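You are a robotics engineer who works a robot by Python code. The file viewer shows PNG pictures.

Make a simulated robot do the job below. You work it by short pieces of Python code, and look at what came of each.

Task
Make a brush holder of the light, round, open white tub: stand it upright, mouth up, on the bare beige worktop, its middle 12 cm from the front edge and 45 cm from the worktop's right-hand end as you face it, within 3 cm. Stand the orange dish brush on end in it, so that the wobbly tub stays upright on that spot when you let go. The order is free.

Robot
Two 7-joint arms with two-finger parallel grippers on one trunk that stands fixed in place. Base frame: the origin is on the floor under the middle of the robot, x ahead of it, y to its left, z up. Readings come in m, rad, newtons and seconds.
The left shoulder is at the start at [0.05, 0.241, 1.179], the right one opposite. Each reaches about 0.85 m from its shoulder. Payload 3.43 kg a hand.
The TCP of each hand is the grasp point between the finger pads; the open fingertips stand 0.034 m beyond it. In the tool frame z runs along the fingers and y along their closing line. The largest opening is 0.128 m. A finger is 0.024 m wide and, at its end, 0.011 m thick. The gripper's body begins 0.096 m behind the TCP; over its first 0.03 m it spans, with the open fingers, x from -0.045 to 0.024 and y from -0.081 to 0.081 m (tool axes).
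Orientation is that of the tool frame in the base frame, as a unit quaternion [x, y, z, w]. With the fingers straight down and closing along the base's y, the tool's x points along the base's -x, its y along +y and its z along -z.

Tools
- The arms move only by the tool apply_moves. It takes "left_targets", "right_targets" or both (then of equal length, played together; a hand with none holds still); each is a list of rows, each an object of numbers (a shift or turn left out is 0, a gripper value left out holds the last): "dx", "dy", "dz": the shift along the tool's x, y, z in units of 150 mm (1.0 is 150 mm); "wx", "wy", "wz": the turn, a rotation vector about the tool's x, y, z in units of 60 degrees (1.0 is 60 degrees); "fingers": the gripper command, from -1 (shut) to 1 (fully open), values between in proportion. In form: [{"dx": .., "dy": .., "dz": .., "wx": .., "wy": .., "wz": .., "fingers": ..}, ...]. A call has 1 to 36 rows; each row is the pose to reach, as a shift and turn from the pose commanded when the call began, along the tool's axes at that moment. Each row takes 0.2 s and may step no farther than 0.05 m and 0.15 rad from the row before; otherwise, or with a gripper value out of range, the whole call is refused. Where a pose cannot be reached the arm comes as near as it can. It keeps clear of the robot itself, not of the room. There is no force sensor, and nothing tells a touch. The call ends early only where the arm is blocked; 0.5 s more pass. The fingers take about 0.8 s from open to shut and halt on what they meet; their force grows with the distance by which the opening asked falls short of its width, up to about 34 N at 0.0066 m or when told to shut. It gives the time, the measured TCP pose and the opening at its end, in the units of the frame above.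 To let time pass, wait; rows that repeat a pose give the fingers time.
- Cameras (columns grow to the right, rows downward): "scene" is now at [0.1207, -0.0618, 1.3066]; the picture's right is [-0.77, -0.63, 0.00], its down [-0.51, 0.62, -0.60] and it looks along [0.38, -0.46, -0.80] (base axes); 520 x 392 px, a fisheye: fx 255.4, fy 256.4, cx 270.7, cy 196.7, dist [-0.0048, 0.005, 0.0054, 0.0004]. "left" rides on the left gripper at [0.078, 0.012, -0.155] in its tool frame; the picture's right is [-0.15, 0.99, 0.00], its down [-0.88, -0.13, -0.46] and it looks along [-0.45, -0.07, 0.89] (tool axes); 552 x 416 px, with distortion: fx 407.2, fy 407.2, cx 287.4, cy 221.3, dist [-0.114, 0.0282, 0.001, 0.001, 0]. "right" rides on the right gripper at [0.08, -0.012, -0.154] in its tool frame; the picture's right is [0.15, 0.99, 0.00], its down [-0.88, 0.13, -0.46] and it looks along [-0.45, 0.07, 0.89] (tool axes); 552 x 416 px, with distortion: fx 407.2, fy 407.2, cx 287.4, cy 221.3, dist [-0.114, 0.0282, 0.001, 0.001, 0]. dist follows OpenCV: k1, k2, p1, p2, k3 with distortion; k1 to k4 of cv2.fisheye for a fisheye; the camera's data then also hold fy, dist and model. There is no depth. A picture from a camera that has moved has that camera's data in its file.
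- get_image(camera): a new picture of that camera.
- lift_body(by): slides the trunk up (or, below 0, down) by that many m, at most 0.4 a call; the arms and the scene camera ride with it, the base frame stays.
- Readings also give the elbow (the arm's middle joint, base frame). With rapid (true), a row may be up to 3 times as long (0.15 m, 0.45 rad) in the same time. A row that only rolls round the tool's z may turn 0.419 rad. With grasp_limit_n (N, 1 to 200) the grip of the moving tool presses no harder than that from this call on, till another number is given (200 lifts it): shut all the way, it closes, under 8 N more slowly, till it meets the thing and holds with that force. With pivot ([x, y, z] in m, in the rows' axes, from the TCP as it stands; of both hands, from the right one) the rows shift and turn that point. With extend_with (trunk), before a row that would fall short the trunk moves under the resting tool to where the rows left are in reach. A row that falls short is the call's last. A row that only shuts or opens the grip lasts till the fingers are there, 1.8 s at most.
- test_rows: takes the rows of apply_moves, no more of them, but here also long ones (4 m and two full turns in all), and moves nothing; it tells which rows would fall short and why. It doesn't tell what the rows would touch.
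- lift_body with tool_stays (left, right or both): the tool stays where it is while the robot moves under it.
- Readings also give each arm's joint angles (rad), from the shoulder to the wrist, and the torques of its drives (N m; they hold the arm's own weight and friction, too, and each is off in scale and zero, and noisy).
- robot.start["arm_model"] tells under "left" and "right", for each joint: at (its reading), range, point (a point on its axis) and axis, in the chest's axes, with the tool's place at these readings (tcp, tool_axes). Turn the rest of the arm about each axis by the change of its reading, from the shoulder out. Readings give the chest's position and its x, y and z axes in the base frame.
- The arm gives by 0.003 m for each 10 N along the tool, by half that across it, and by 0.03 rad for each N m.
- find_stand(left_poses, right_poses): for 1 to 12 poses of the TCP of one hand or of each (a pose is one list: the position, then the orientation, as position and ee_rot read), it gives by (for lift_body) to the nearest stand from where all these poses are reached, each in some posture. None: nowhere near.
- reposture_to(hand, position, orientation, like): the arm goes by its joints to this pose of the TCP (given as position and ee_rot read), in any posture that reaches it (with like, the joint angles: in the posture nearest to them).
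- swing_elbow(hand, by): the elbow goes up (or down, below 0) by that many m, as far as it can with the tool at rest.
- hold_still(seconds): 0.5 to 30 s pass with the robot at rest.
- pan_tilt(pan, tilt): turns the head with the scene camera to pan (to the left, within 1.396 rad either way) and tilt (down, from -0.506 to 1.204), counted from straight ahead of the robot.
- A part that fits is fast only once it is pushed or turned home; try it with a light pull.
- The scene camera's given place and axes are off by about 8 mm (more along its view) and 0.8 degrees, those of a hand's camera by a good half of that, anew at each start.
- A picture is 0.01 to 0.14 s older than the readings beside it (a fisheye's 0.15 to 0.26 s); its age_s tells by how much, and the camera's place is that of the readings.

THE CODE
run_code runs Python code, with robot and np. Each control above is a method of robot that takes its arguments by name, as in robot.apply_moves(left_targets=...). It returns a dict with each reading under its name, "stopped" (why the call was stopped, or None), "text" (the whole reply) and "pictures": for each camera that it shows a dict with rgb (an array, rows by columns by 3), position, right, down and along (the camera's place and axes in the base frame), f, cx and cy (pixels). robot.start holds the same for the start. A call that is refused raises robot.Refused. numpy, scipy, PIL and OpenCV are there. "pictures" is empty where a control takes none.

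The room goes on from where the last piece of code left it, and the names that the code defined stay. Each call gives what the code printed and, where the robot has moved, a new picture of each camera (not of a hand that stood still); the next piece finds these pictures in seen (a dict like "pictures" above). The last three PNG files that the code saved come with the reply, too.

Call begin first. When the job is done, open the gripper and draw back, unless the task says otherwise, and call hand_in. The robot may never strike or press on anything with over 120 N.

Request:
begin()

```text
The code runs in /workdir/runs/start0.
time: 0.0
left_position: [0.3044, -0.0154, 1.2651]
left_ee_rot: [0.0, 1.0, 0.0, -0.001]
left_finger_gap: 0.1279
left_joint angles: [2.238, 0.112, -1.264, 1.443, -0.904, 1.958, -1.566]
left_joint torques: [8.56, 3.13, 4.15, -1.63, 0.07, -0.15, 0.0]
left_elbow: [0.2903, 0.2542, 1.375]
right_position: [0.2489, -0.3625, 1.2225]
right_ee_rot: [0.0, 1.0, 0.0, 0.001]
right_finger_gap: 0.128
right_joint angles: [0.405, 2.203, 0.244, 1.995, -0.712, 1.861, -2.639]
right_joint torques: [2.12, 7.11, 4.08, -4.18, -0.05, 0.07, -0.01]
right_elbow: [-0.0064, -0.4915, 1.3576]
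trunk travel left (down, up): [-0.35, 0.051]
chest position: [-0.0003, 0.0008, 1.1791]
chest axes: [[1.0, 0.0, 0.0], [0.0, 1.0, 0.0], [0.0, 0.0, 1.0]]
head pan, tilt: [-0.883, 0.932]
at 0 s; pictures: scene, right, left
```

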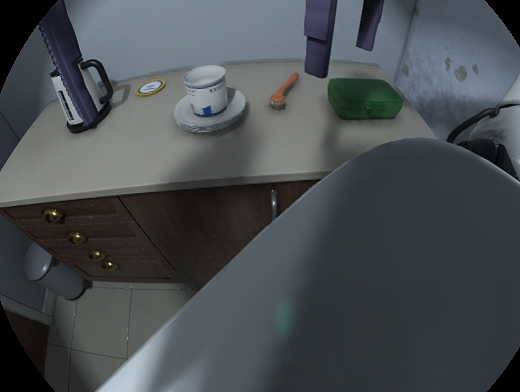

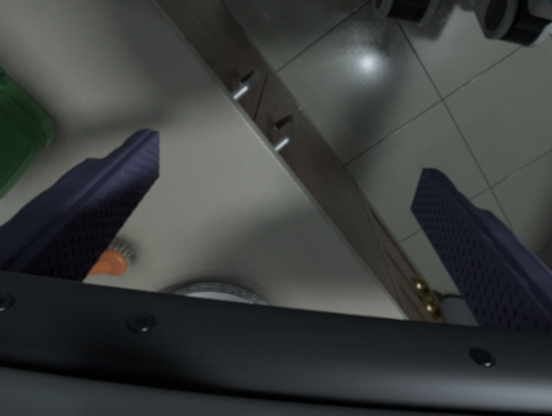

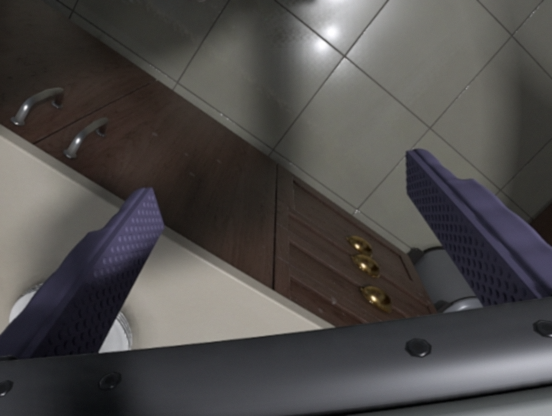

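```python
import cv2, numpy as np
from PIL import Image
from scipy.spatial.transform import Rotation as R
st=robot.start
print(st.keys())
for k,p in st['pictures'].items():
    print(k,{a:b for a,b in p.items() if a!='rgb'})
print(st['arm_model'])
def save(p,name,s=2,crop=None):
    im=p['rgb'] if isinstance(p,dict) else p
    if crop is not None:
        x0,y0,x1,y1=crop; im=im[y0:y1,x0:x1]
    Image.fromarray(cv2.resize(np.ascontiguousarray(im),None,fx=s,fy=s,interpolation=cv2.INTER_CUBIC)).save(name)
save(st['pictures']['scene'],'s.png',3)
save(st['pictures']['scene'],'s2.png',6,(130,40,330,160))
```

```text
dict_keys(['stopped', 'text', 'time', 'left_position', 'left_ee_rot', 'left_finger_gap', 'left_joint angles', 'left_joint torques', 'left_elbow', 'right_position', 'right_ee_rot', 'right_finger_gap', 'right_joint angles', 'right_joint torques', 'right_elbow', 'trunk travel left (down, up)', 'chest position', 'chest axes', 'head pan, tilt', 'pictures', 'arm_model'])
scene {'position': array([ 0.1207, -0.0618,  1.3066]), 'right': array([-0.7728, -0.6347,  0.    ]), 'down': array([-0.5098,  0.6208, -0.5956]), 'along': array([ 0.378 , -0.4603, -0.8033]), 'f': 255.4, 'cx': 270.7, 'cy': 196.7, 'fy': 256.4, 'dist': array([-0.0048,  0.005 ,  0.0054,  0.0004]), 'model': 'fisheye', 'age_s': 0.237}
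right {'position': array([ 0.1693, -0.3743,  1.3783]), 'right': array([-1.475e-01,  9.891e-01, -3.000e-04]), 'down': array([0.8792, 0.1313, 0.4579]), 'along': array([ 0.4529,  0.0673, -0.889 ]), 'f': 407.2, 'cx': 287.4, 'cy': 221.3, 'fy': 407.2, 'dist': array([-0.114 ,  0.0282,  0.001 ,  0.001 ,  0.    ]), 'model': 'radial', 'age_s': 0.091}
left {'position': array([ 0.227 , -0.0067,  1.4196]), 'right': array([ 0.1454,  0.9894, -0.    ]), 'down': array([ 0.8811, -0.1295,  0.4548]), 'along': array([ 0.45  , -0.0661, -0.8906]), 'f': 407.2, 'cx': 287.4, 'cy': 221.3, 'fy': 407.2, 'dist': array([-0.114 ,  0.0282,  0.001 ,  0.001 ,  0.    ]), 'model': 'radial', 'age_s': 0.095}
{'left': {'at': [2.23804, 0.1117, -1.26397, 1.44374, -0.90478, 1.95826, -1.56608], 'range': [[-1.15192, 2.96706], [-0.40143, 2.56563], [-2.56563, 2.56563], [0.03491, 2.51327], [-2.86234, 2.86234], [-2.00713, 2.00713], [-3.00197, 3.00197]], 'point': [[0.05, 0.1768, 0.0], [0.05, 0.2412, 0.0], [0.1226, 0.2515, 0.0572], [0.2899, 0.2567, 0.1967], [0.3053, 0.1725, 0.2445], [0.3045, -0.0163, 0.3217], [0.3045, -0.0164, 0.2667]], 'axis': [[0.0, -1.0, 0.0], [-0.6189, 0.0, 0.7855], [-0.7806, -0.1114, -0.615], [0.6164, -0.3001, -0.728], [0.0038, 0.9256, -0.3784], [1.0, -0.0042, -0.0003], [0.0003, 0.0006, 1.0]], 'slides': [False, False, False, False, False, False, False], 'tcp': [0.3045, -0.0165, 0.0857], 'tool_axes': [[-1.0, -0.0006, 0.0003], [-0.0006, 1.0, -0.0006], [-0.0003, -0.0006, -1.0]]}, 'right': {'at': [0.40439, 2.20278, 0.244, 1.99561, -0.71157, 1.86087, -2.63824], 'range': [[-1.15192, 2.96706], [-0.40143, 2.56563], [-2.56563, 2.56563], [0.03491, 2.51327], [-2.86234, 2.86234], [-2.00713, 2.00713], [-3.00197, 3.00197]], 'point': [[0.05, -0.1767, 0.0], [0.05, -0.2411, 0.0], [0.0284, -0.3162, 0.0505], [-0.0057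, -0.4884, 0.1796], [0.0773, -0.4575, 0.2217], [0.2483, -0.3632, 0.2803], [0.2484, -0.3632, 0.2253]], 'axis': [[0.0, -1.0, 0.0], [-0.9193, 0.0, -0.3935], [-0.2324, -0.8069, 0.5431], [-0.5302, 0.5732, 0.6247], [0.8387, 0.4626, 0.2874], [-0.4827, 0.8758, -0.001], [0.0017, -0.0002, -1.0]], 'slides': [False, False, False, False, False, False, False], 'tcp': [0.2488, -0.3632, 0.0443], 'tool_axes': [[-1.0, -0.0003, -0.0017], [-0.0003, 1.0, -0.0002], [0.0017, -0.0002, -1.0]]}}
at 0 s; pictures: s.png, s2.png
```

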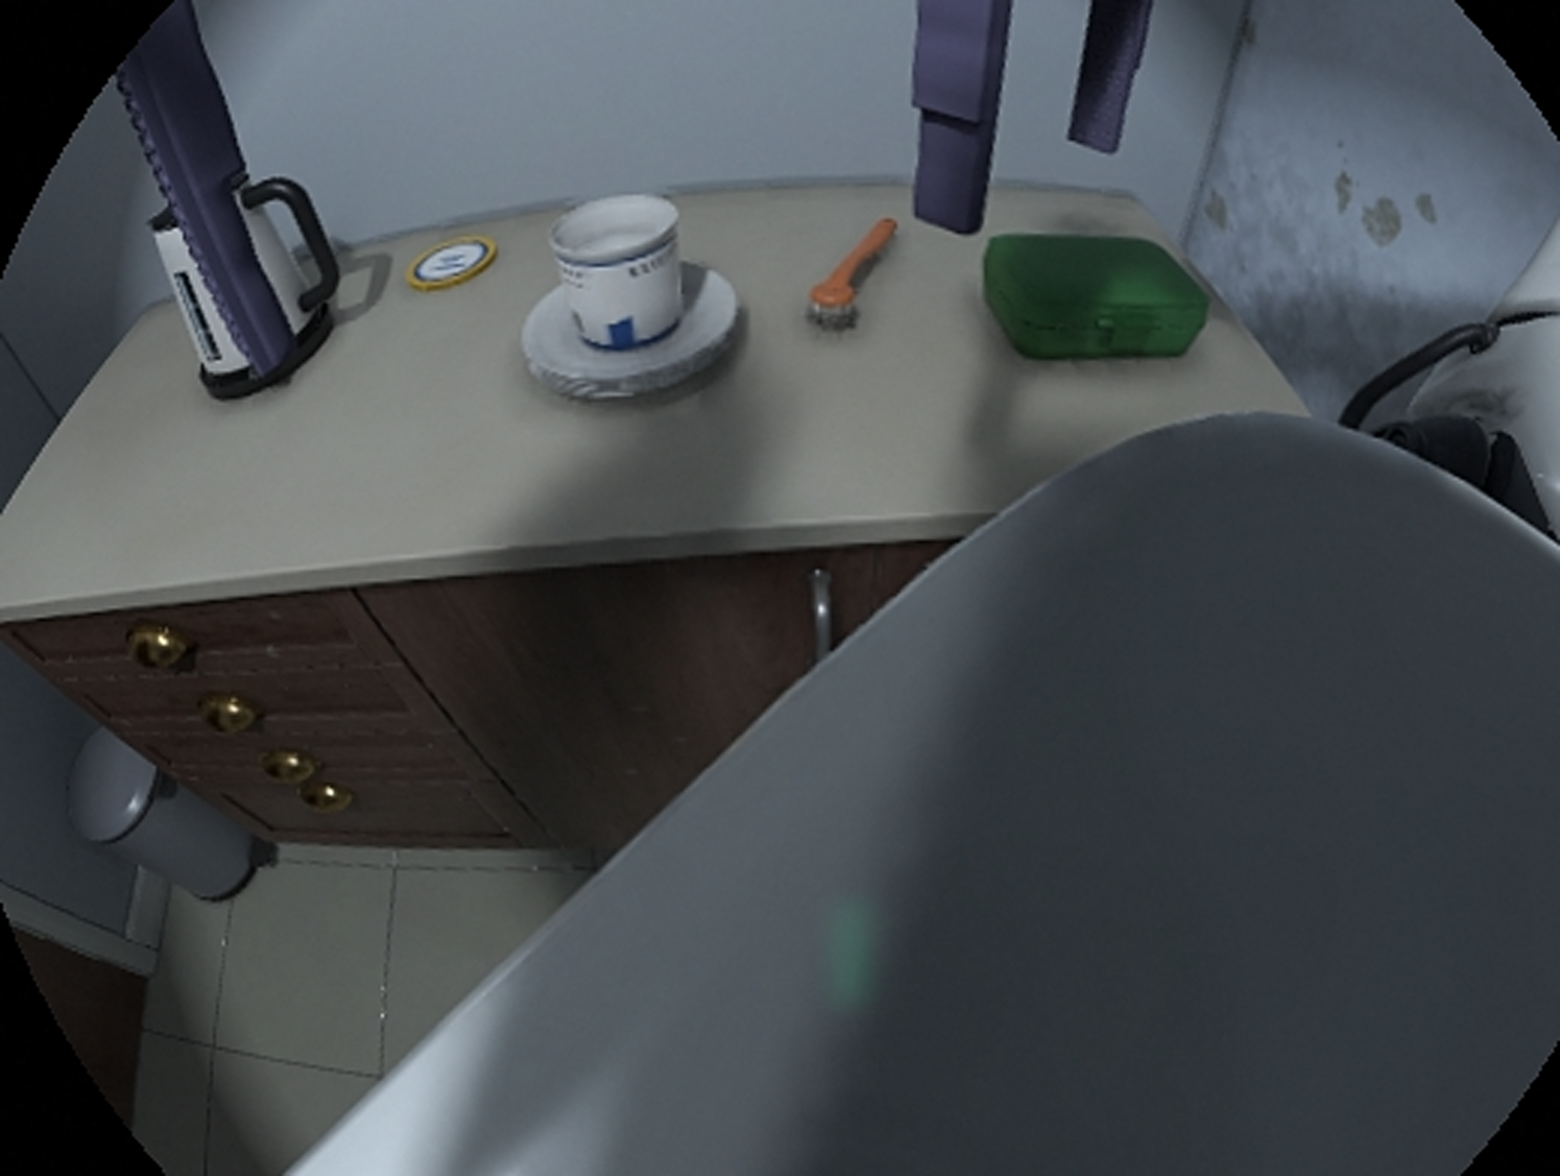

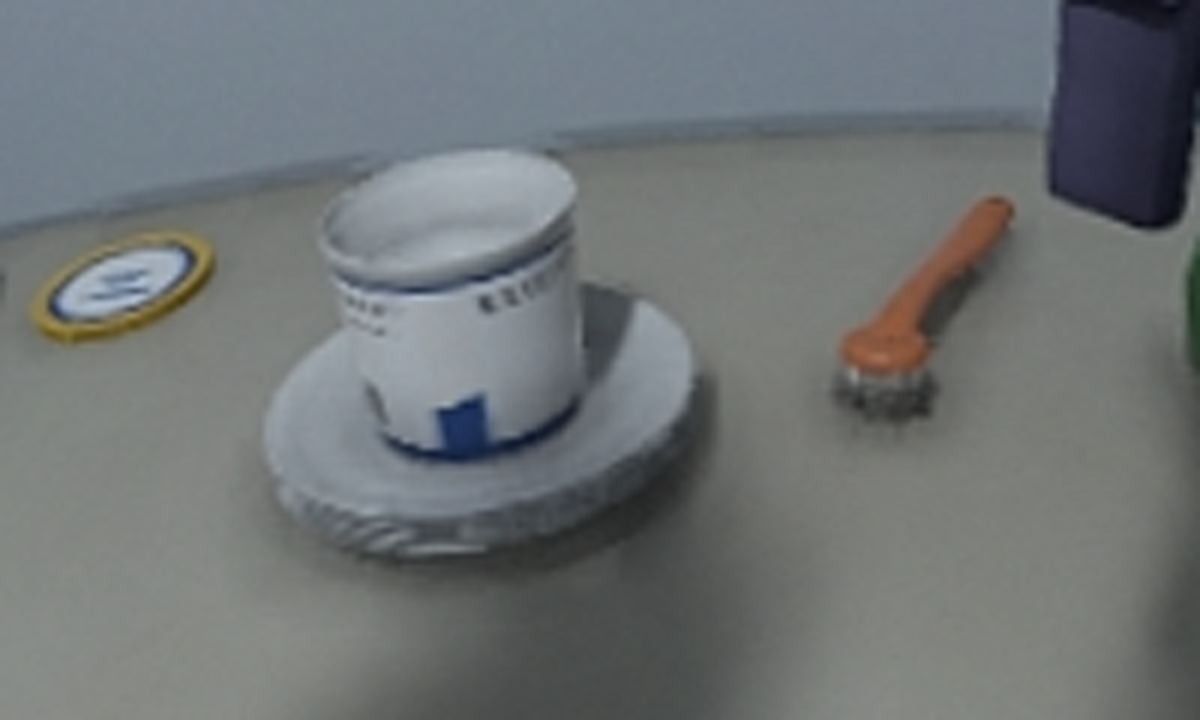

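```python
def Kmat(p): return np.array([[p['f'],0,p['cx']],[0,p.get('fy',p['f']),p['cy']],[0,0,1.]])
def Rc(p): return np.stack([p['right'],p['down'],p['along']],1)
def ray(p,u,v):
    pts=np.array([[[u,v]]],float)
    if p['model']=='fisheye': n=cv2.fisheye.undistortPoints(pts,Kmat(p),np.array(p['dist'],float))[0,0]
    else: n=cv2.undistortPointsIter(pts,Kmat(p),np.array(p['dist'],float),None,None,(3,50,1e-9))[0,0]
    d=Rc(p)@np.array([n[0],n[1],1.]); return d/np.linalg.norm(d)
def proj(p,X):
    X=np.atleast_2d(np.array(X,float)); c=(X-p['position'])@Rc(p)
    if p['model']=='fisheye': uv=cv2.fisheye.projectPoints(c[None],np.zeros(3),np.zeros(3),Kmat(p),np.array(p['dist'],float))[0][0]
    else: uv=cv2.projectPoints(c,np.zeros(3),np.zeros(3),Kmat(p),np.array(p['dist'],float))[0][:,0]
    return uv
def onz(p,u,v,z):
    d=ray(p,u,v); return p['position']+d*(z-p['position'][2])/d[2]
def tri(obs):
    A=np.zeros((3,3));b=np.zeros(3)
    for p,u,v in obs:
        d=ray(p,u,v);M=np.eye(3)-np.outer(d,d);A+=M;b+=M@p['position']
    X=np.linalg.solve(A,b)
    return X,[np.round(proj(p,X)[0]-[u,v],1) for p,u,v in obs]
np.set_printoptions(precision=4,suppress=True)
S0,R0,L0=[st['pictures'][k] for k in ('scene','right','left')]
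save(R0,'r.png',3);save(L0,'l.png',3)
print(tri([(S0,273.5,192),(R0,280,148),(L0,70,153)]))
print(tri([(S0,277,98),(R0,113,263)]))
print(tri([(S0,52,215),(R0,431,308),(L0,375,297)]))
```

```text
(array([ 0.3497, -0.3601,  0.825 ]), [array([ 2.3, -1.6]), array([-1.3,  7.7]), array([ 3.5, -6.7])])
(array([ 0.5095, -0.5684,  0.9149]), [array([1.1, 0.7]), array([0.3, 2.6])])
(array([0.6705, 0.0509, 0.8379]), [array([27.7,  8.3]), array([42. , 46.6]), array([-18.7,  -8.3])])
at 0 s; pictures: r.png, l.png
```

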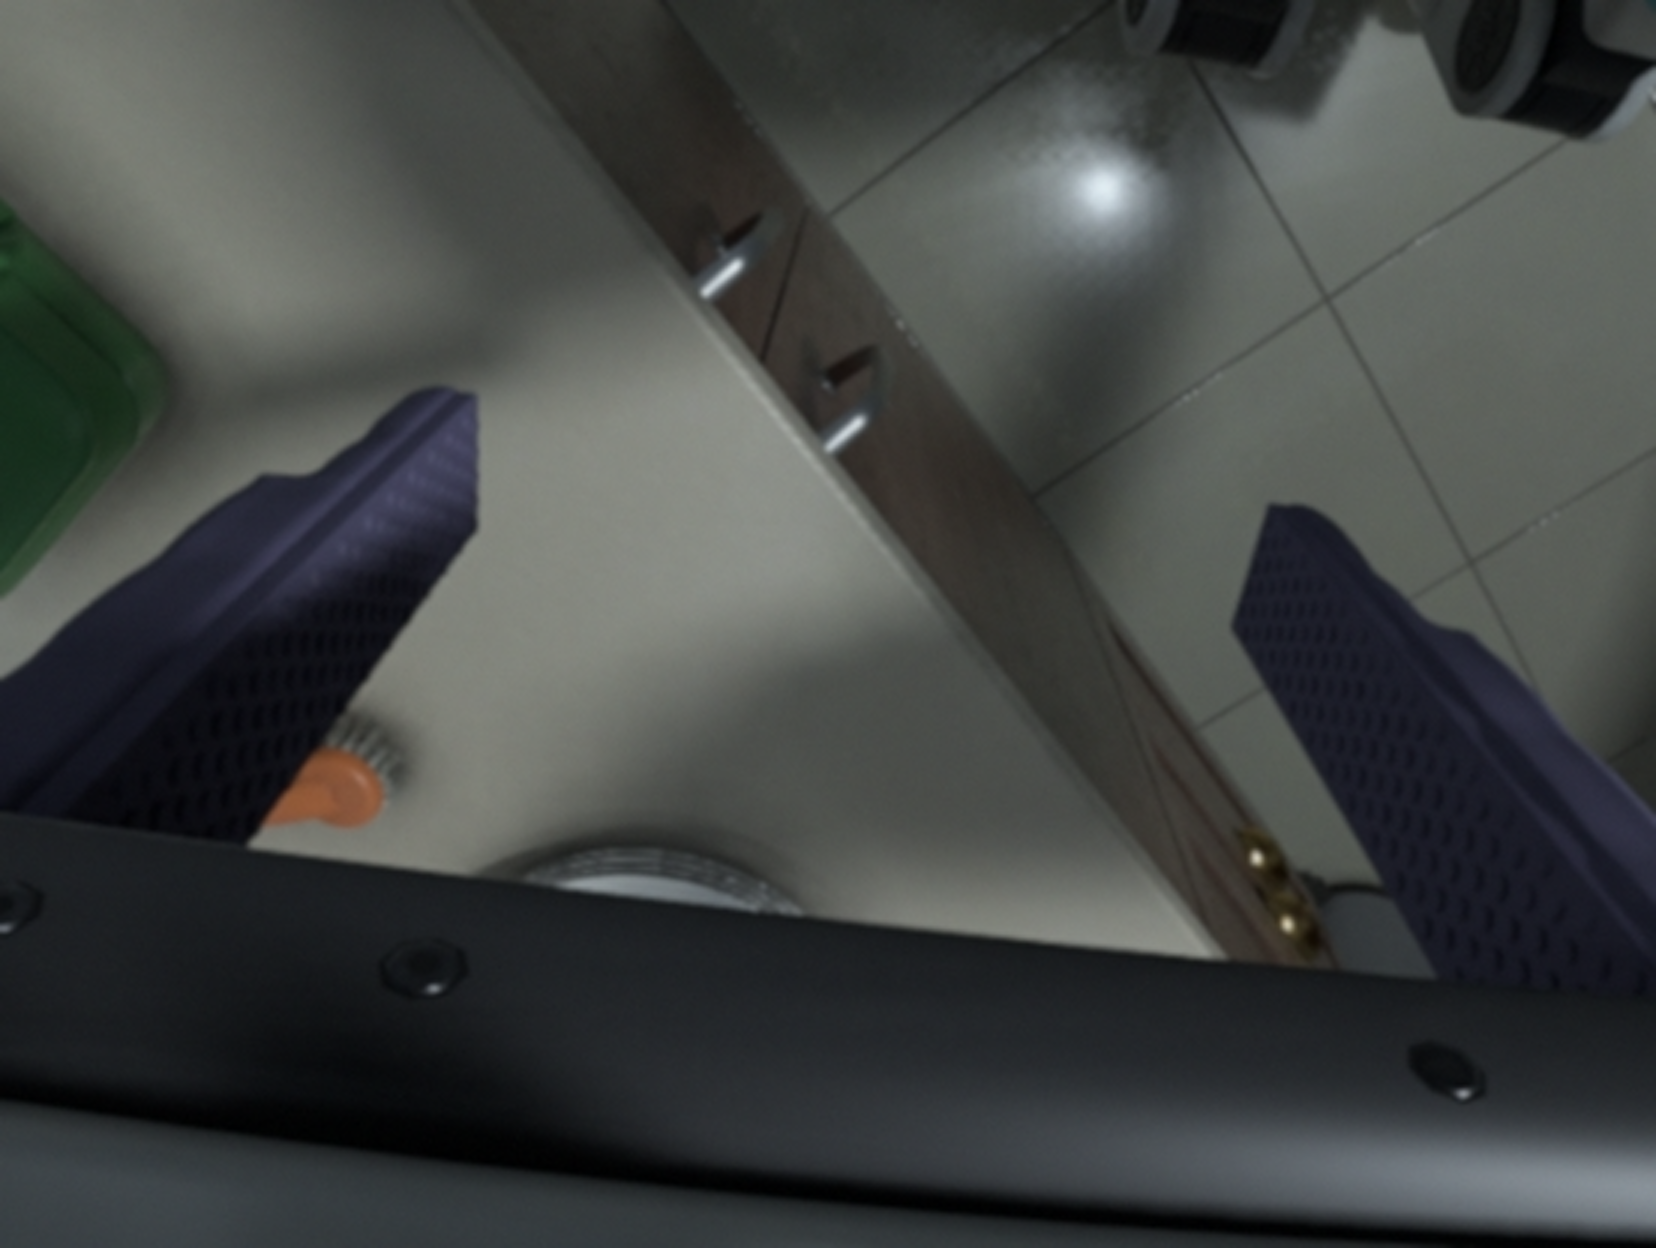

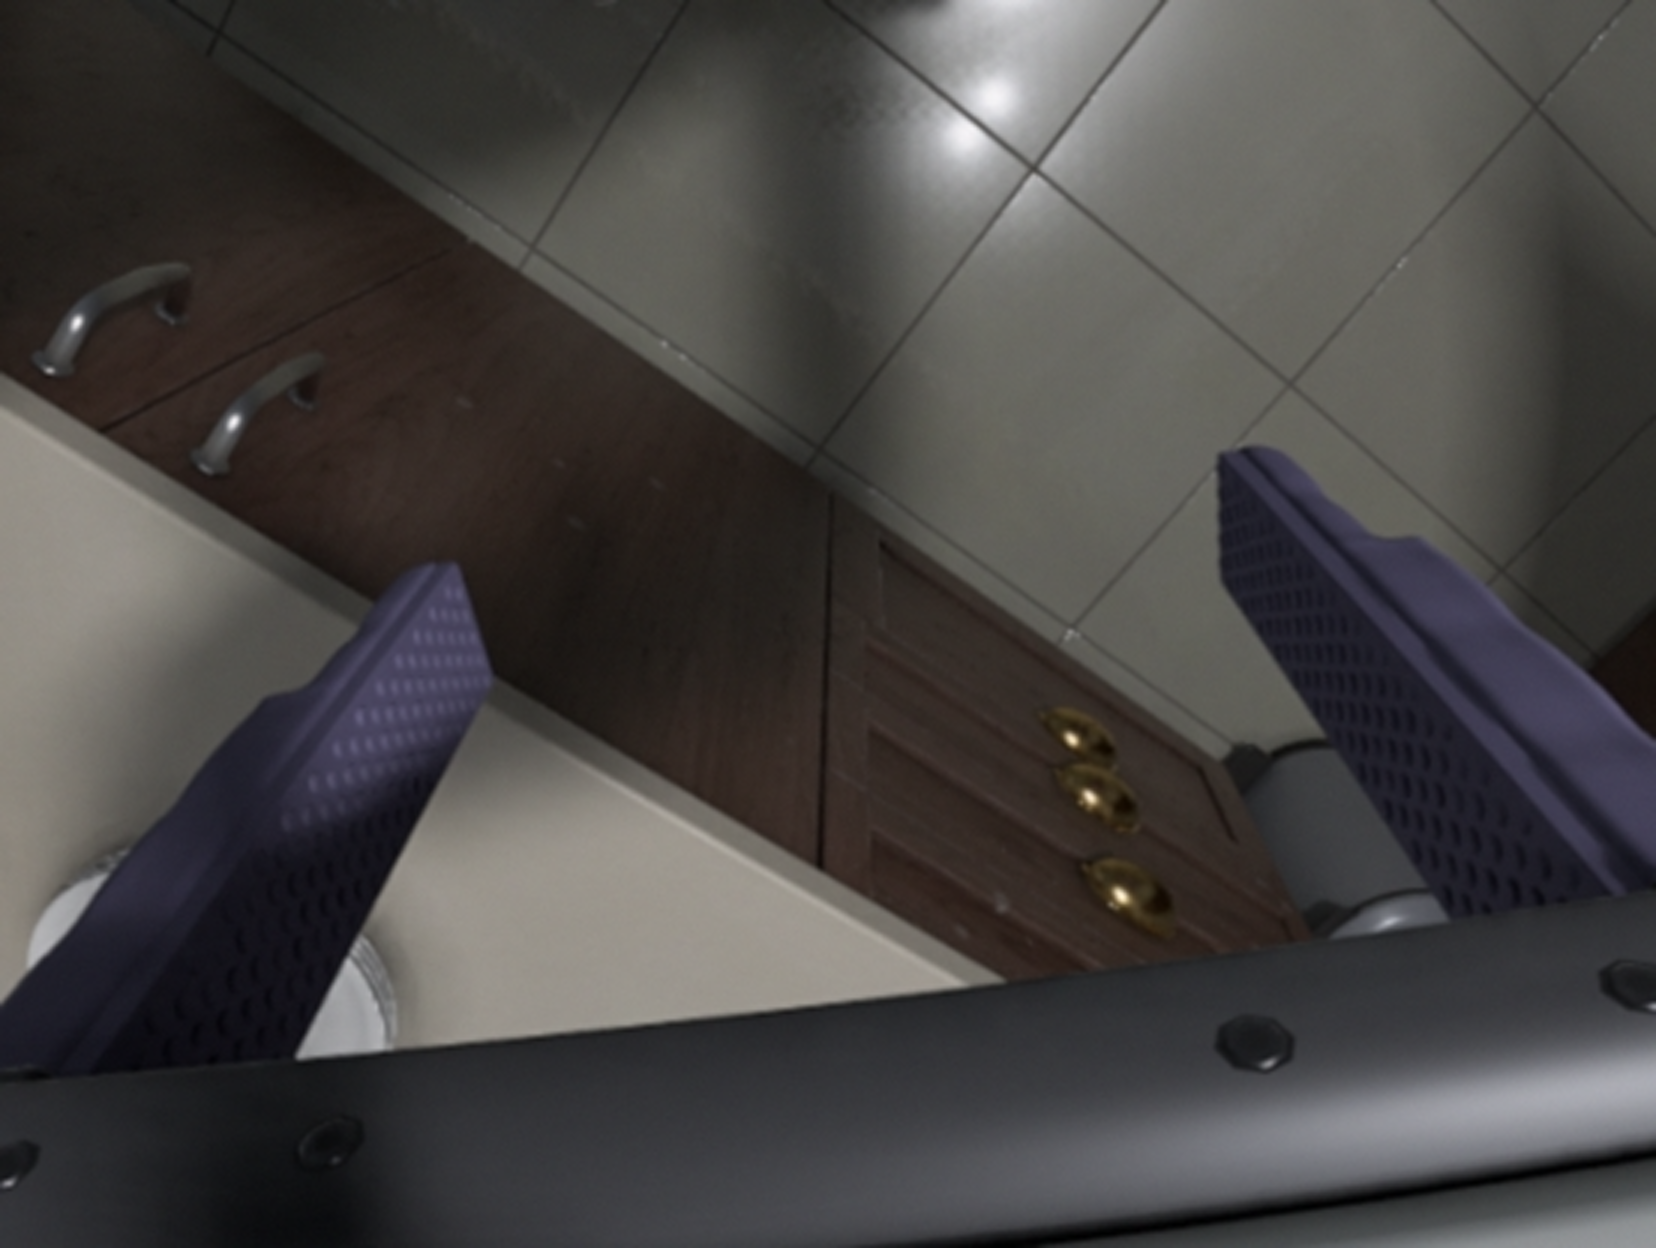

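```python
def bird(p,z,xr=(-0.3,1.2),yr=(-1.3,0.4),res=0.0015,name=None,grid=0.1):
    xs=np.arange(xr[1],xr[0],-res); ys=np.arange(yr[1],yr[0],-res)
    X,Y=np.meshgrid(xs,ys,indexing='ij')
    P=np.stack([X.ravel(),Y.ravel(),np.full(X.size,z)],1)
    c=(P-p['position'])@Rc(p)
    a=c[:,0]/np.maximum(c[:,2],1e-3); b=c[:,1]/np.maximum(c[:,2],1e-3); r2=a*a+b*b
    k=p['dist']
    if p['model']=='fisheye':
        r=np.sqrt(r2)+1e-9;t=np.arctan(r);td=t*(1+k[0]*t**2+k[1]*t**4+k[2]*t**6+k[3]*t**8);u=a*td/r;v=b*td/r;bad=c[:,2]<0.01
    else:
        f=1+k[0]*r2+k[1]*r2**2;u=a*f+2*k[2]*a*b+k[3]*(r2+2*a*a);v=b*f+k[2]*(r2+2*b*b)+2*k[3]*a*b;bad=(c[:,2]<0.01)|(r2>1.5)
    u=u*p['f']+p['cx'];v=v*p['fy']+p['cy'];u[bad]=-10
    im=cv2.remap(np.ascontiguousarray(p['rgb']),u.reshape(X.shape).astype('f4'),v.reshape(X.shape).astype('f4'),cv2.INTER_CUBIC)
    if grid:
        for x in np.arange(np.ceil(xr[0]/grid)*grid,xr[1],grid):
            i=int(round((xr[1]-x)/res)); cv2.line(im,(0,i),(im.shape[1],i),(255,255,0),1); cv2.putText(im,'%.2f'%x,(2,i-2),0,0.45,(255,80,80),1)
        for y in np.arange(np.ceil(yr[0]/grid)*grid,yr[1],grid):
            j=int(round((yr[1]-y)/res)); cv2.line(im,(j,0),(j,im.shape[0]),(255,255,0),1); cv2.putText(im,'%.2f'%y,(j+2,12),0,0.45,(255,80,80),1)
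    if name: Image.fromarray(im).save(name)
    return im
bird(S0,0.88,name='b.png')
last=dict(st)
cmd={h:(np.array(st[h+'_position']),R.from_quat(st[h+'_ee_rot'])) for h in('left','right')}
def upd(r):
    for k,v in r.items():
        if k not in('pictures',): last[k]=v
    return r
def sync(h): cmd[h]=(np.array(last[h+'_position']),R.from_quat(last[h+'_ee_rot']))
def mkrows(h,wps,step=0.035,rstep=0.12,fingers=None):
    p0,r0=cmd[h]; pa,ra=p0,r0; rows=[];poses=[]
    for p,r in wps:
        p=np.array(p,float); r=ra if r is None else r
        rv=(ra.inv()*r).as_rotvec()
        n=max(1,int(np.ceil(max(np.linalg.norm(p-pa)/step,np.linalg.norm(rv)/rstep))))
        for i in range(1,n+1):
            poses.append((pa+(p-pa)*i/n, ra*R.from_rotvec(rv*i/n)))
        pa,ra=p,r
    return poses
def torow(base,pose,fingers=None):
    p0,r0=base;p,r=pose
    d=r0.inv().apply(p-p0)/0.15; w=(r0.inv()*r).as_rotvec()/(np.pi/3)
    row=dict(dx=float(d[0]),dy=float(d[1]),dz=float(d[2]),wx=float(w[0]),wy=float(w[1]),wz=float(w[2]))
    if fingers is not None: row['fingers']=float(fingers)
    return row
def show(h):
    print(h,'pos',np.array(last[h+'_position']),'rot',np.array(last[h+'_ee_rot']),'gap',last[h+'_finger_gap'],'\n  q',last[h+'_joint angles'],'elbow',last[h+'_elbow'],'chest',last['chest position'][2],'\n  tau',last[h+'_joint torques'])
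def move(h,wps,step=0.035,rstep=0.12,fingers=None,quiet=False,**kw):
    poses=mkrows(h,wps,step,rstep)
    while poses:
        ch,poses=poses[:36],poses[36:]
        r=upd(robot.apply_moves(**{h+'_targets':[torow(cmd[h],q,fingers) for q in ch]},**kw))
        e=np.linalg.norm(np.array(r[h+'_position'])-ch[-1][0]); er=(R.from_quat(r[h+'_ee_rot']).inv()*ch[-1][1]).magnitude()
        if r['stopped'] or e>0.008 or er>0.05:
            print('STOP',r['stopped'],e,er,r['text']); sync(h); return r
        cmd[h]=ch[-1]
    if not quiet: show(h)
    return r
def test(h,wps):
    poses=mkrows(h,wps,0.1,0.3)
    r=robot.test_rows(**{h+'_targets':[torow(cmd[h],q) for q in poses[:36]]}); print(r['text']); return r
def grip(h,f,n=2,**kw):
    r=upd(robot.apply_moves(**{h+'_targets':[dict(fingers=float(f))]*n},**kw)); print('gap',r[h+'_finger_gap'],r['stopped']); return r
def img(c): return robot.get_image(camera=c)['pictures'][c]
def frame(z,x):
    z=np.array(z,float);z/=np.linalg.norm(z);x=np.array(x,float);x=x-z*(x@z);x/=np.linalg.norm(x)
    return R.from_matrix(np.stack([x,np.cross(z,x),z],1))
def ori(az,tilt):
    # fingers tilt (deg) from straight down toward azimuth az; camera on the near/lower side
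    a=np.radians(az);t=np.radians(tilt);hd=np.array([np.cos(a),np.sin(a),0])
    return frame(hd*np.sin(t)+np.array([0,0,-np.cos(t)]),-hd*np.cos(t)+np.array([0,0,-np.sin(t)]))
print(ori(0,0).as_quat())
```

```text
[0. 1. 0. 0.]
at 0 s; pictures: b.png
```

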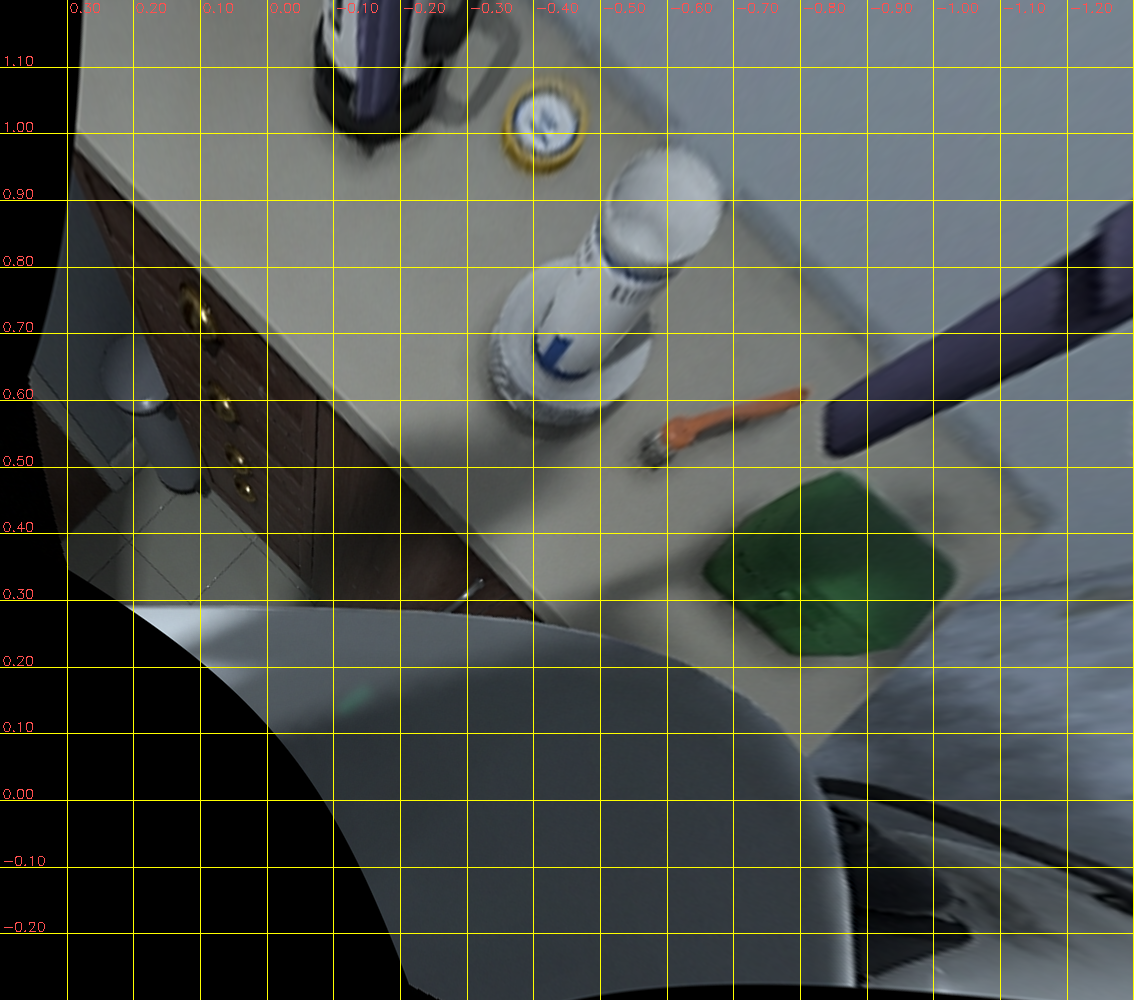

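```python
wp=[((0.52,-0.42,1.24),ori(0,15))]
test('right',wp)
r=move('right',wp)
R1=img('right');S1=img('scene');save(R1,'r.png',2)
```

```text
every row is in reach
right pos [ 0.5194 -0.4188  1.241 ] rot [-0.002  0.992  0.     0.127] gap 0.128 
  q [-0.513, 2.37, 0.719, 1.15, -0.988, 1.606, -2.998] elbow [0.1756, -0.4473, 1.3704] chest 1.178 
  tau [10.85, 6.77, 4.67, -3.24, -0.17, -0.26, 0.05]
at 2 s; pictures: scene, right, r.png
```

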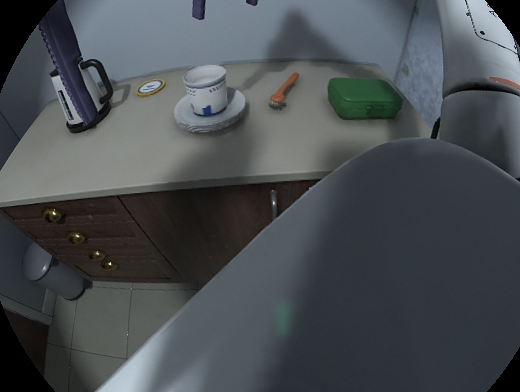

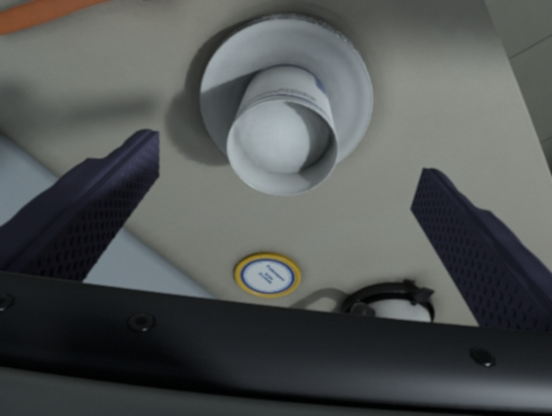

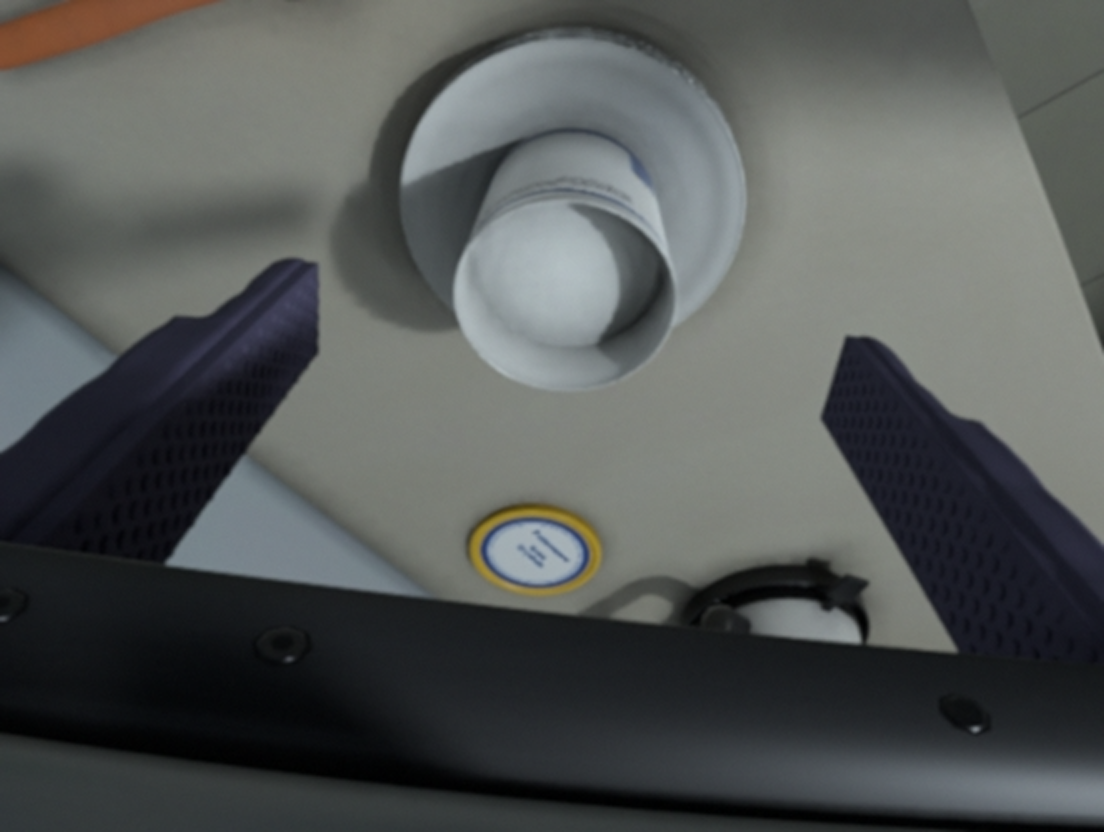

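```python
save(R1,'r.png',6,(190,0,390,210))
save(S1,'s.png',10,(165,55,260,140))
print('lid',tri([(R1,267.7,275),(S1,150.5,87.7)]))
print('rim',tri([(R1,282.5,146),(S1,205,75.5)]))
```

```text
lid (array([ 0.9613, -0.4013,  0.8943]), [array([1.3, 2.7]), array([1.2, 0.6])])
rim (array([ 0.619 , -0.4158,  1.0193]), [array([2.8, 5. ]), array([2.1, 0.6])])
at 2 s; pictures: r.png, s.png
```

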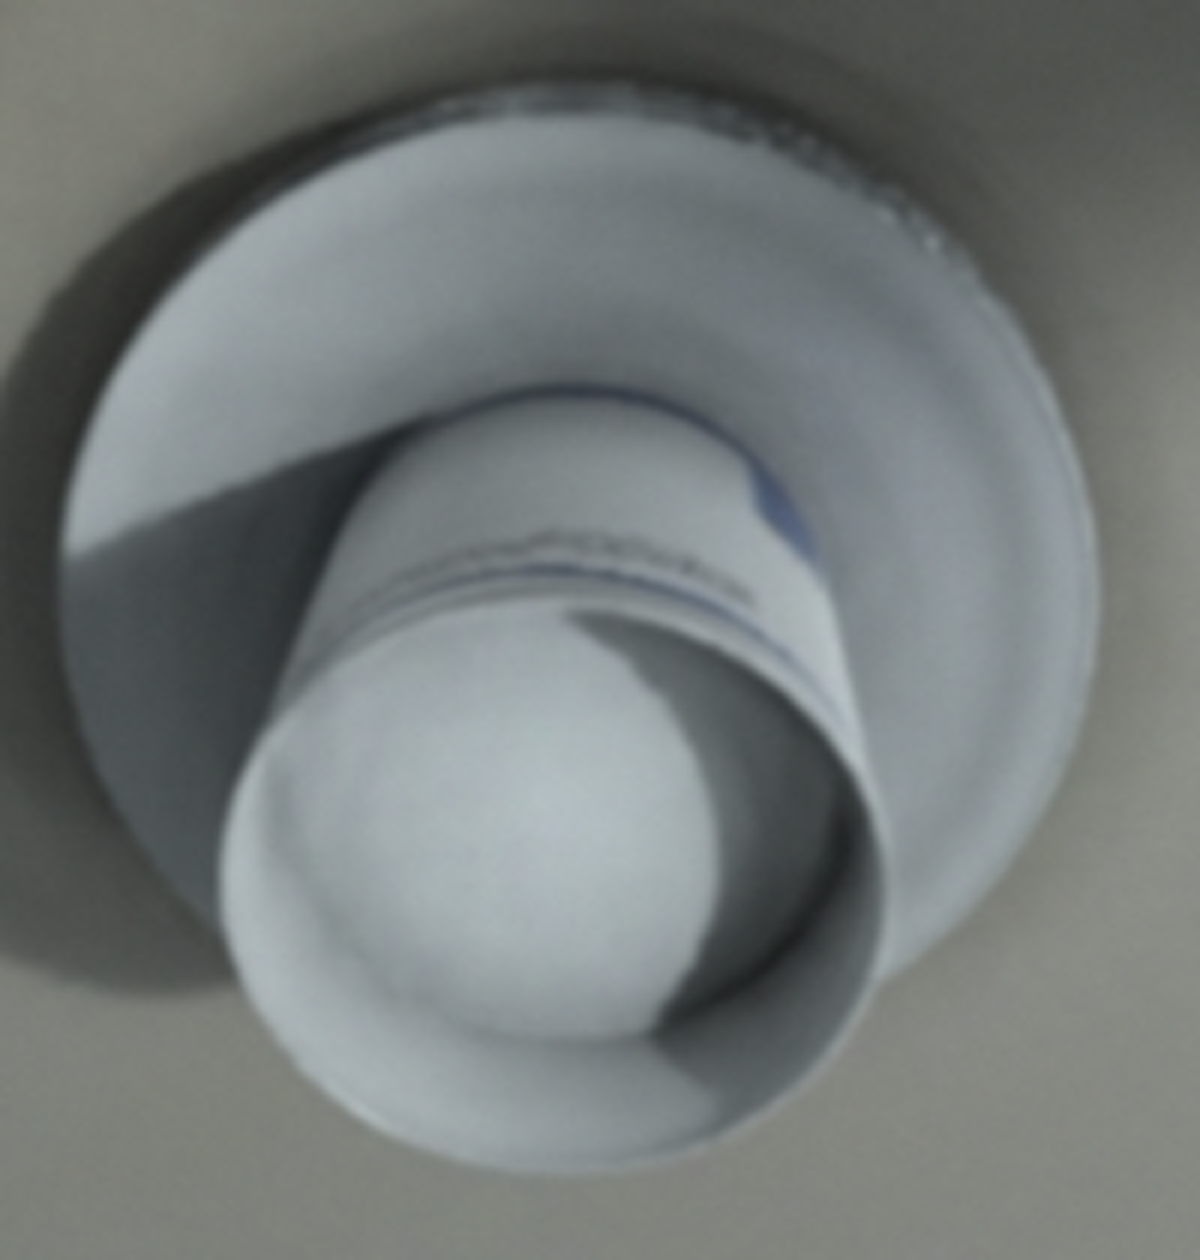

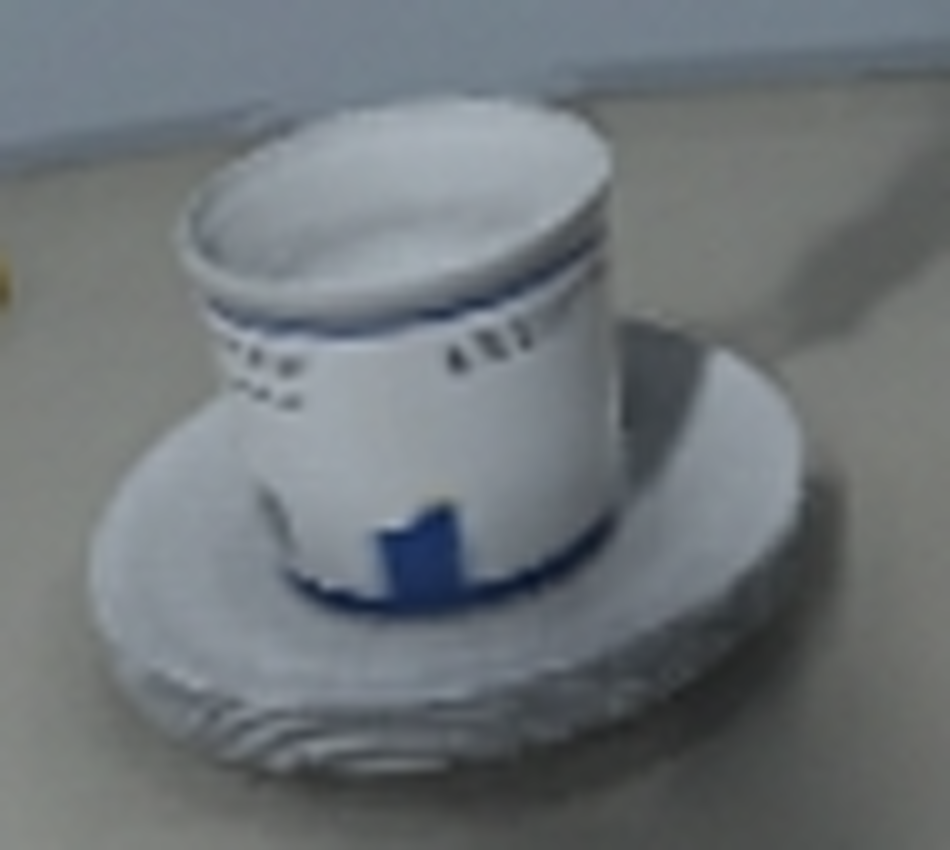

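```python
from scipy.optimize import least_squares
AM=st['arm_model']
def fk(h,q,cz=None,allp=False):
    m=AM[h]; Rm=np.eye(3); t=np.zeros(3); pts=[]
    for i in range(7):
        a=np.array(m['axis'][i]);a/=np.linalg.norm(a);p=np.array(m['point'][i])
        pts.append(Rm@p+t)
        Ri=R.from_rotvec(a*(q[i]-m['at'][i])).as_matrix()
        t=Rm@(p-Ri@p)+t; Rm=Rm@Ri
    c=np.array([0,0,last['chest position'][2] if cz is None else cz])
    P=Rm@np.array(m['tcp'])+t+c; O=Rm@np.array(m['tool_axes']).T
    if allp: return P,O,np.array(pts)+c
    return P,O
print(fk('right',last['right_joint angles'],allp=True))
rng=np.random.default_rng(0)
def ik(h,p,r,q0,cz=None,w=0.0):
    lo,hi=np.array(AM[h]['range']).T; Rt=r.as_matrix(); q0=np.clip(q0,lo+1e-3,hi-1e-3)
    def f(q):
        P,O=fk(h,q,cz)
        return np.r_[(P-p)*5,R.from_matrix(Rt.T@O).as_rotvec(),0.003*(q-q0),w*((q-(lo+hi)/2)/((hi-lo)/2))**5]
    s=least_squares(f,q0,bounds=(lo,hi),max_nfev=60)
    return s.x,np.linalg.norm(f(s.x)[:6]),np.min(np.minimum(s.x-lo,hi-s.x))
def iks(h,p,r,n=12,cz=None):
    lo,hi=np.array(AM[h]['range']).T;out=[]
    for i in range(n):
        q,e,m=ik(h,np.array(p),r,np.array(last[h+'_joint angles']) if i==0 else rng.uniform(lo,hi),cz,0.02)
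        if e<0.01: out.append((q,m)); print(np.round(q,2),'m %.2f'%m,'elbow',fk(h,q,cz,True)[2][3])
    return out
def ori2(az,tilt,roll=0): # camera on the far/upper side
    return ori(az,tilt)*R.from_rotvec([0,0,np.pi+np.radians(roll)])
o=iks('right',(0.52,-0.42,1.24),ori(0,15))
print()
o=iks('right',(0.5,-0.42,1.1),ori2(0,50))
```

```text
(array([ 0.5197, -0.4203,  1.24  ]), array([[-0.9677, -0.0032,  0.252 ],
       [-0.003 ,  1.    ,  0.001 ],
       [-0.252 ,  0.0002, -0.9677]]), array([[ 0.05  , -0.1767,  1.178 ],
       [ 0.05  , -0.2411,  1.178 ],
       [ 0.0827, -0.306 ,  1.2361],
       [ 0.1767, -0.4478,  1.3722],
       [ 0.2669, -0.4504,  1.4106],
       [ 0.4602, -0.4206,  1.4683],
       [ 0.474 , -0.4206,  1.4151]]))
[-0.64  2.29  1.    1.16 -1.17  1.71 -2.93] m 0.07 elbow [ 0.1878 -0.4639  1.345 ]
[ 2.4  -0.19  1.94  1.16 -2.17 -1.59 -0.87] m 0.21 elbow [ 0.2643 -0.2015  1.3994]
[ 2.37 -0.2   1.9   1.16 -2.14 -1.61 -0.88] m 0.21 elbow [ 0.2683 -0.1994  1.3951]
[-0.65  2.28  1.02  1.16 -1.18  1.71 -2.93] m 0.07 elbow [ 0.1884 -0.4644  1.3438]
[ 2.37  0.9  -1.89  1.16 -1.31  1.8  -2.9 ] m 0.10 elbow [ 0.2004 -0.4711  1.3229]
[-0.62  2.3   0.96  1.16 -1.15  1.69 -2.94] m 0.06 elbow [ 0.1858 -0.4622  1.3489]
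[ 2.34 -0.21  1.83  1.16 -2.08 -1.64 -0.9 ] m 0.19 elbow [ 0.2754 -0.1962  1.387 ]
[-0.56  2.33  0.85  1.16  2.06 -1.65  0.18] m 0.24 elbow [ 0.1807 -0.4566  1.3596]
[-0.57  2.32  0.85  1.16  2.06 -1.65  0.18] m 0.24 elbow [ 0.181  -0.4569  1.3591]

[ 1.56  1.61 -1.3   2.13 -1.9   1.04  0.61] m 0.39 elbow [ 0.0579 -0.5516  1.1833]
[-0.16  1.49  0.47  2.13 -1.93  1.13  0.58] m 0.39 elbow [ 0.0651 -0.5508  1.1591]
[ 2.53 -0.23  2.24  2.13  1.88  0.98 -1.96] m 0.17 elbow [ 0.2364 -0.1854  1.4202]
[-0.26  1.5   0.56  2.13  1.22 -1.11 -2.56] m 0.39 elbow [ 0.0637 -0.5511  1.1636]
[ 1.81  1.61 -1.55  2.13 -1.9   1.05  0.61] m 0.39 elbow [ 0.0586 -0.5516  1.1807]
[ 1.46 -0.4   1.2   2.13  2.41  1.89 -1.4 ] m 0.00 elbow [ 0.3417 -0.1371  1.1534]
[ 2.53 -0.23  2.25  2.13  1.87  0.98 -1.96] m 0.17 elbow [ 0.2353 -0.1866  1.4213]
at 2 s; pictures: none, as the robot has not moved
```

```python
p=np.array((0.50,-0.42,1.24))
wp=[(p,ori2(0,15,-90)),(p,ori2(0,15,0))]
test('right',wp); r=move('right',wp,rstep=0.14)
R2=img('right')
wp=[((0.55,-0.42,1.14),ori2(0,50))]
test('right',wp); r=move('right',wp)
R3=img('right');save(R2,'r2.png',2);save(R3,'r3.png',2)
```

```text
every row is in reach
right pos [ 0.5    -0.4205  1.2396] rot [ 0.992  0.     0.13  -0.001] gap 0.128 
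  q [-0.353, 2.409, 0.482, 1.253, -0.85, 1.517, 0.12] elbow [0.1485, -0.4411, 1.3929] chest 1.1779 
  tau [9.15, 7.94, 4.81, -4.36, -0.1, -0.15, -0.01]
every row is in reach
right pos [ 0.5499 -0.4203  1.1405] rot [ 0.905 -0.001  0.425  0.   ] gap 0.128 
  q [-0.117, 2.011, 0.19, 1.922, -1.621, 0.698, 0.646] elbow [0.0835, -0.5191, 1.3108] chest 1.1785 
  tau [7.86, 9.26, 6.97, -2.82, -0.29, -0.55, -0.04]
at 9 s; pictures: scene, right, r2.png, r3.png
```

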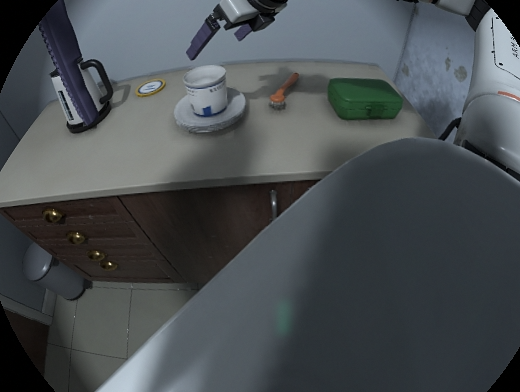

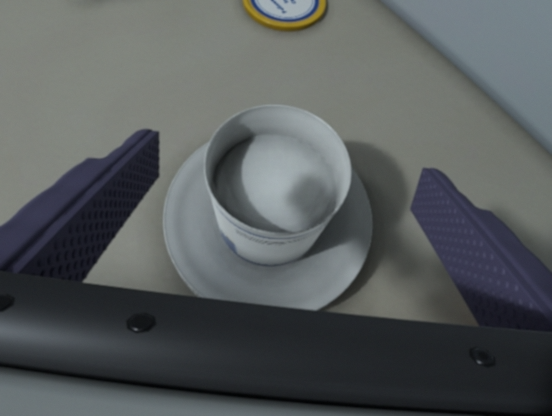

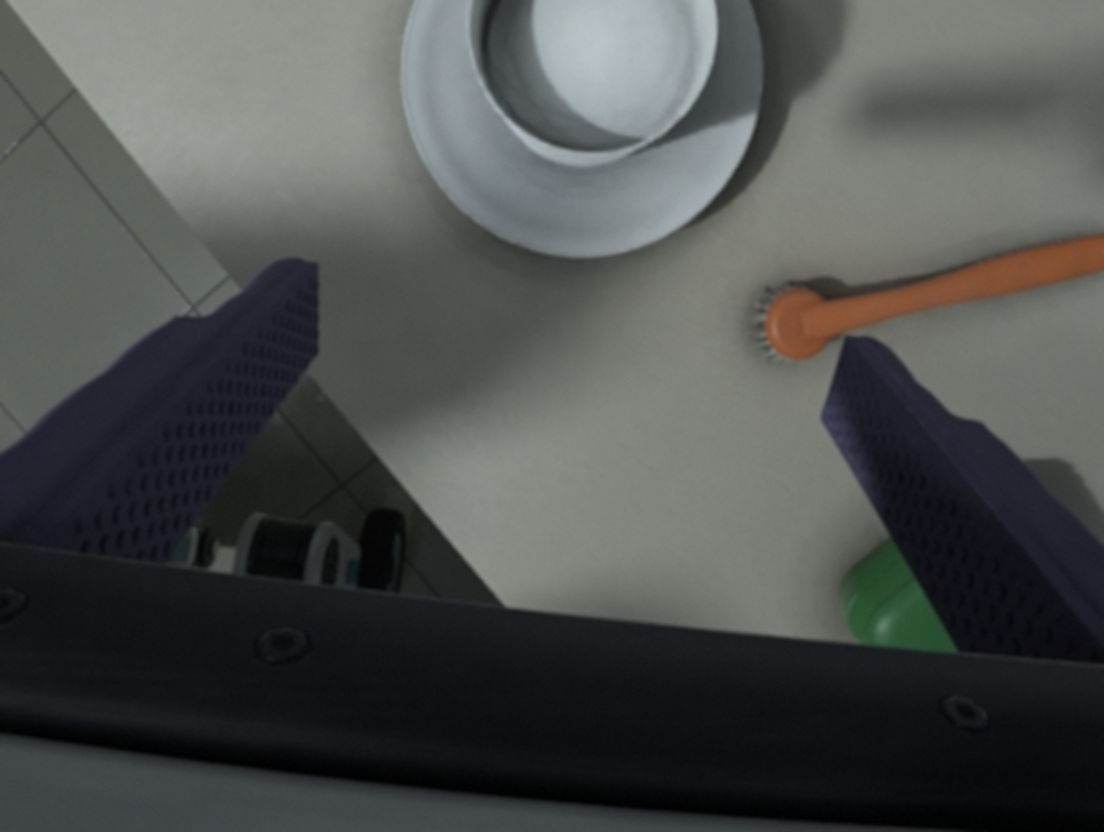

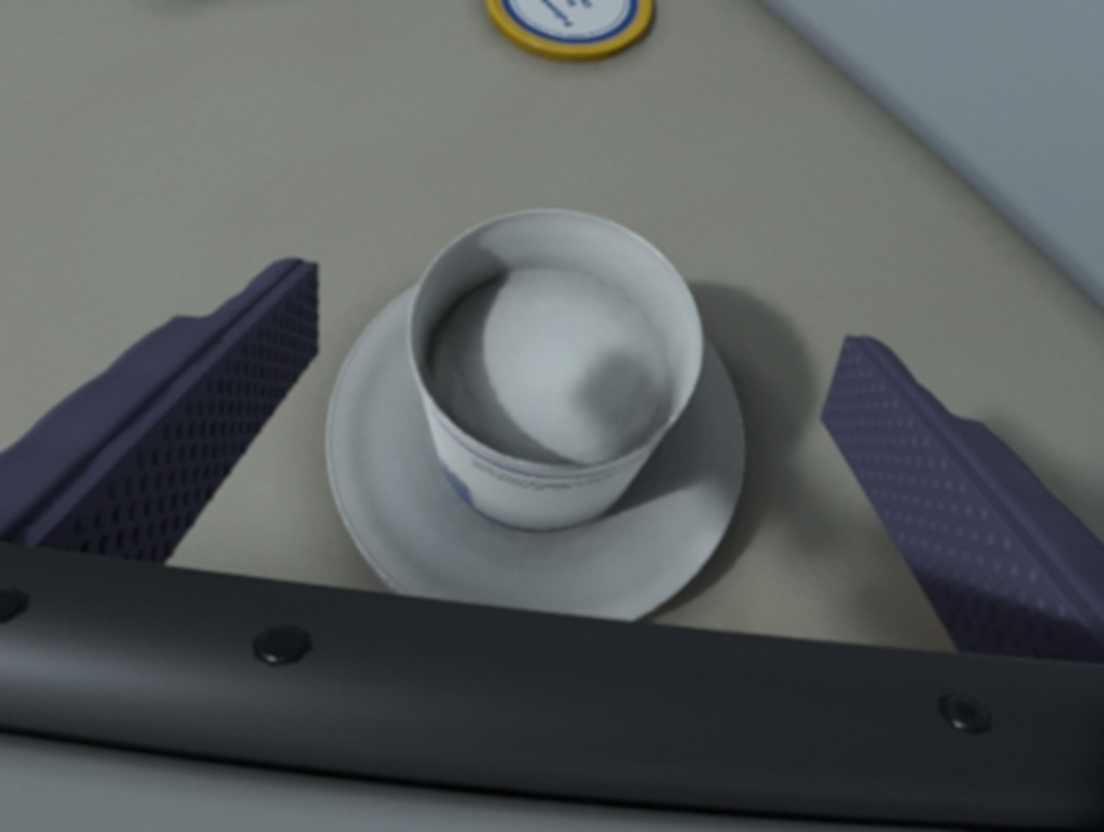

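```python
def zoom(p,crop,s,name,pts=None,gain=True,tick=20):
    x0,y0,x1,y1=crop; im=p['rgb'][y0:y1,x0:x1].astype('f4')
    if gain:
        lo,hi=np.percentile(im,0.5),np.percentile(im,99.8); im=np.clip((im-lo)/(hi-lo),0,1)*255
    im=cv2.resize(im.astype('u1'),None,fx=s,fy=s,interpolation=cv2.INTER_CUBIC)
    for x in range(-(-x0//tick)*tick,x1,tick):
        j=int((x-x0+.5)*s); cv2.line(im,(j,0),(j,8),(255,255,0),1); cv2.putText(im,str(x),(j-12,22),0,0.45,(255,255,0),1)
    for y in range(-(-y0//tick)*tick,y1,tick):
        i=int((y-y0+.5)*s); cv2.line(im,(0,i),(8,i),(255,255,0),1); cv2.putText(im,str(y),(10,i+4),0,0.45,(255,255,0),1)
    if pts is not None:
        for u,v in pts: cv2.circle(im,(int((u-x0+.5)*s),int((v-y0+.5)*s)),2,(255,0,0),-1)
    if name: Image.fromarray(im).save(name)
    return im
zoom(R3,(150,90,390,320),5,'r3.png'); zoom(R2,(190,0,400,140),5,'r2.png')
```

```text
at 9 s; pictures: r3.png, r2.png
```

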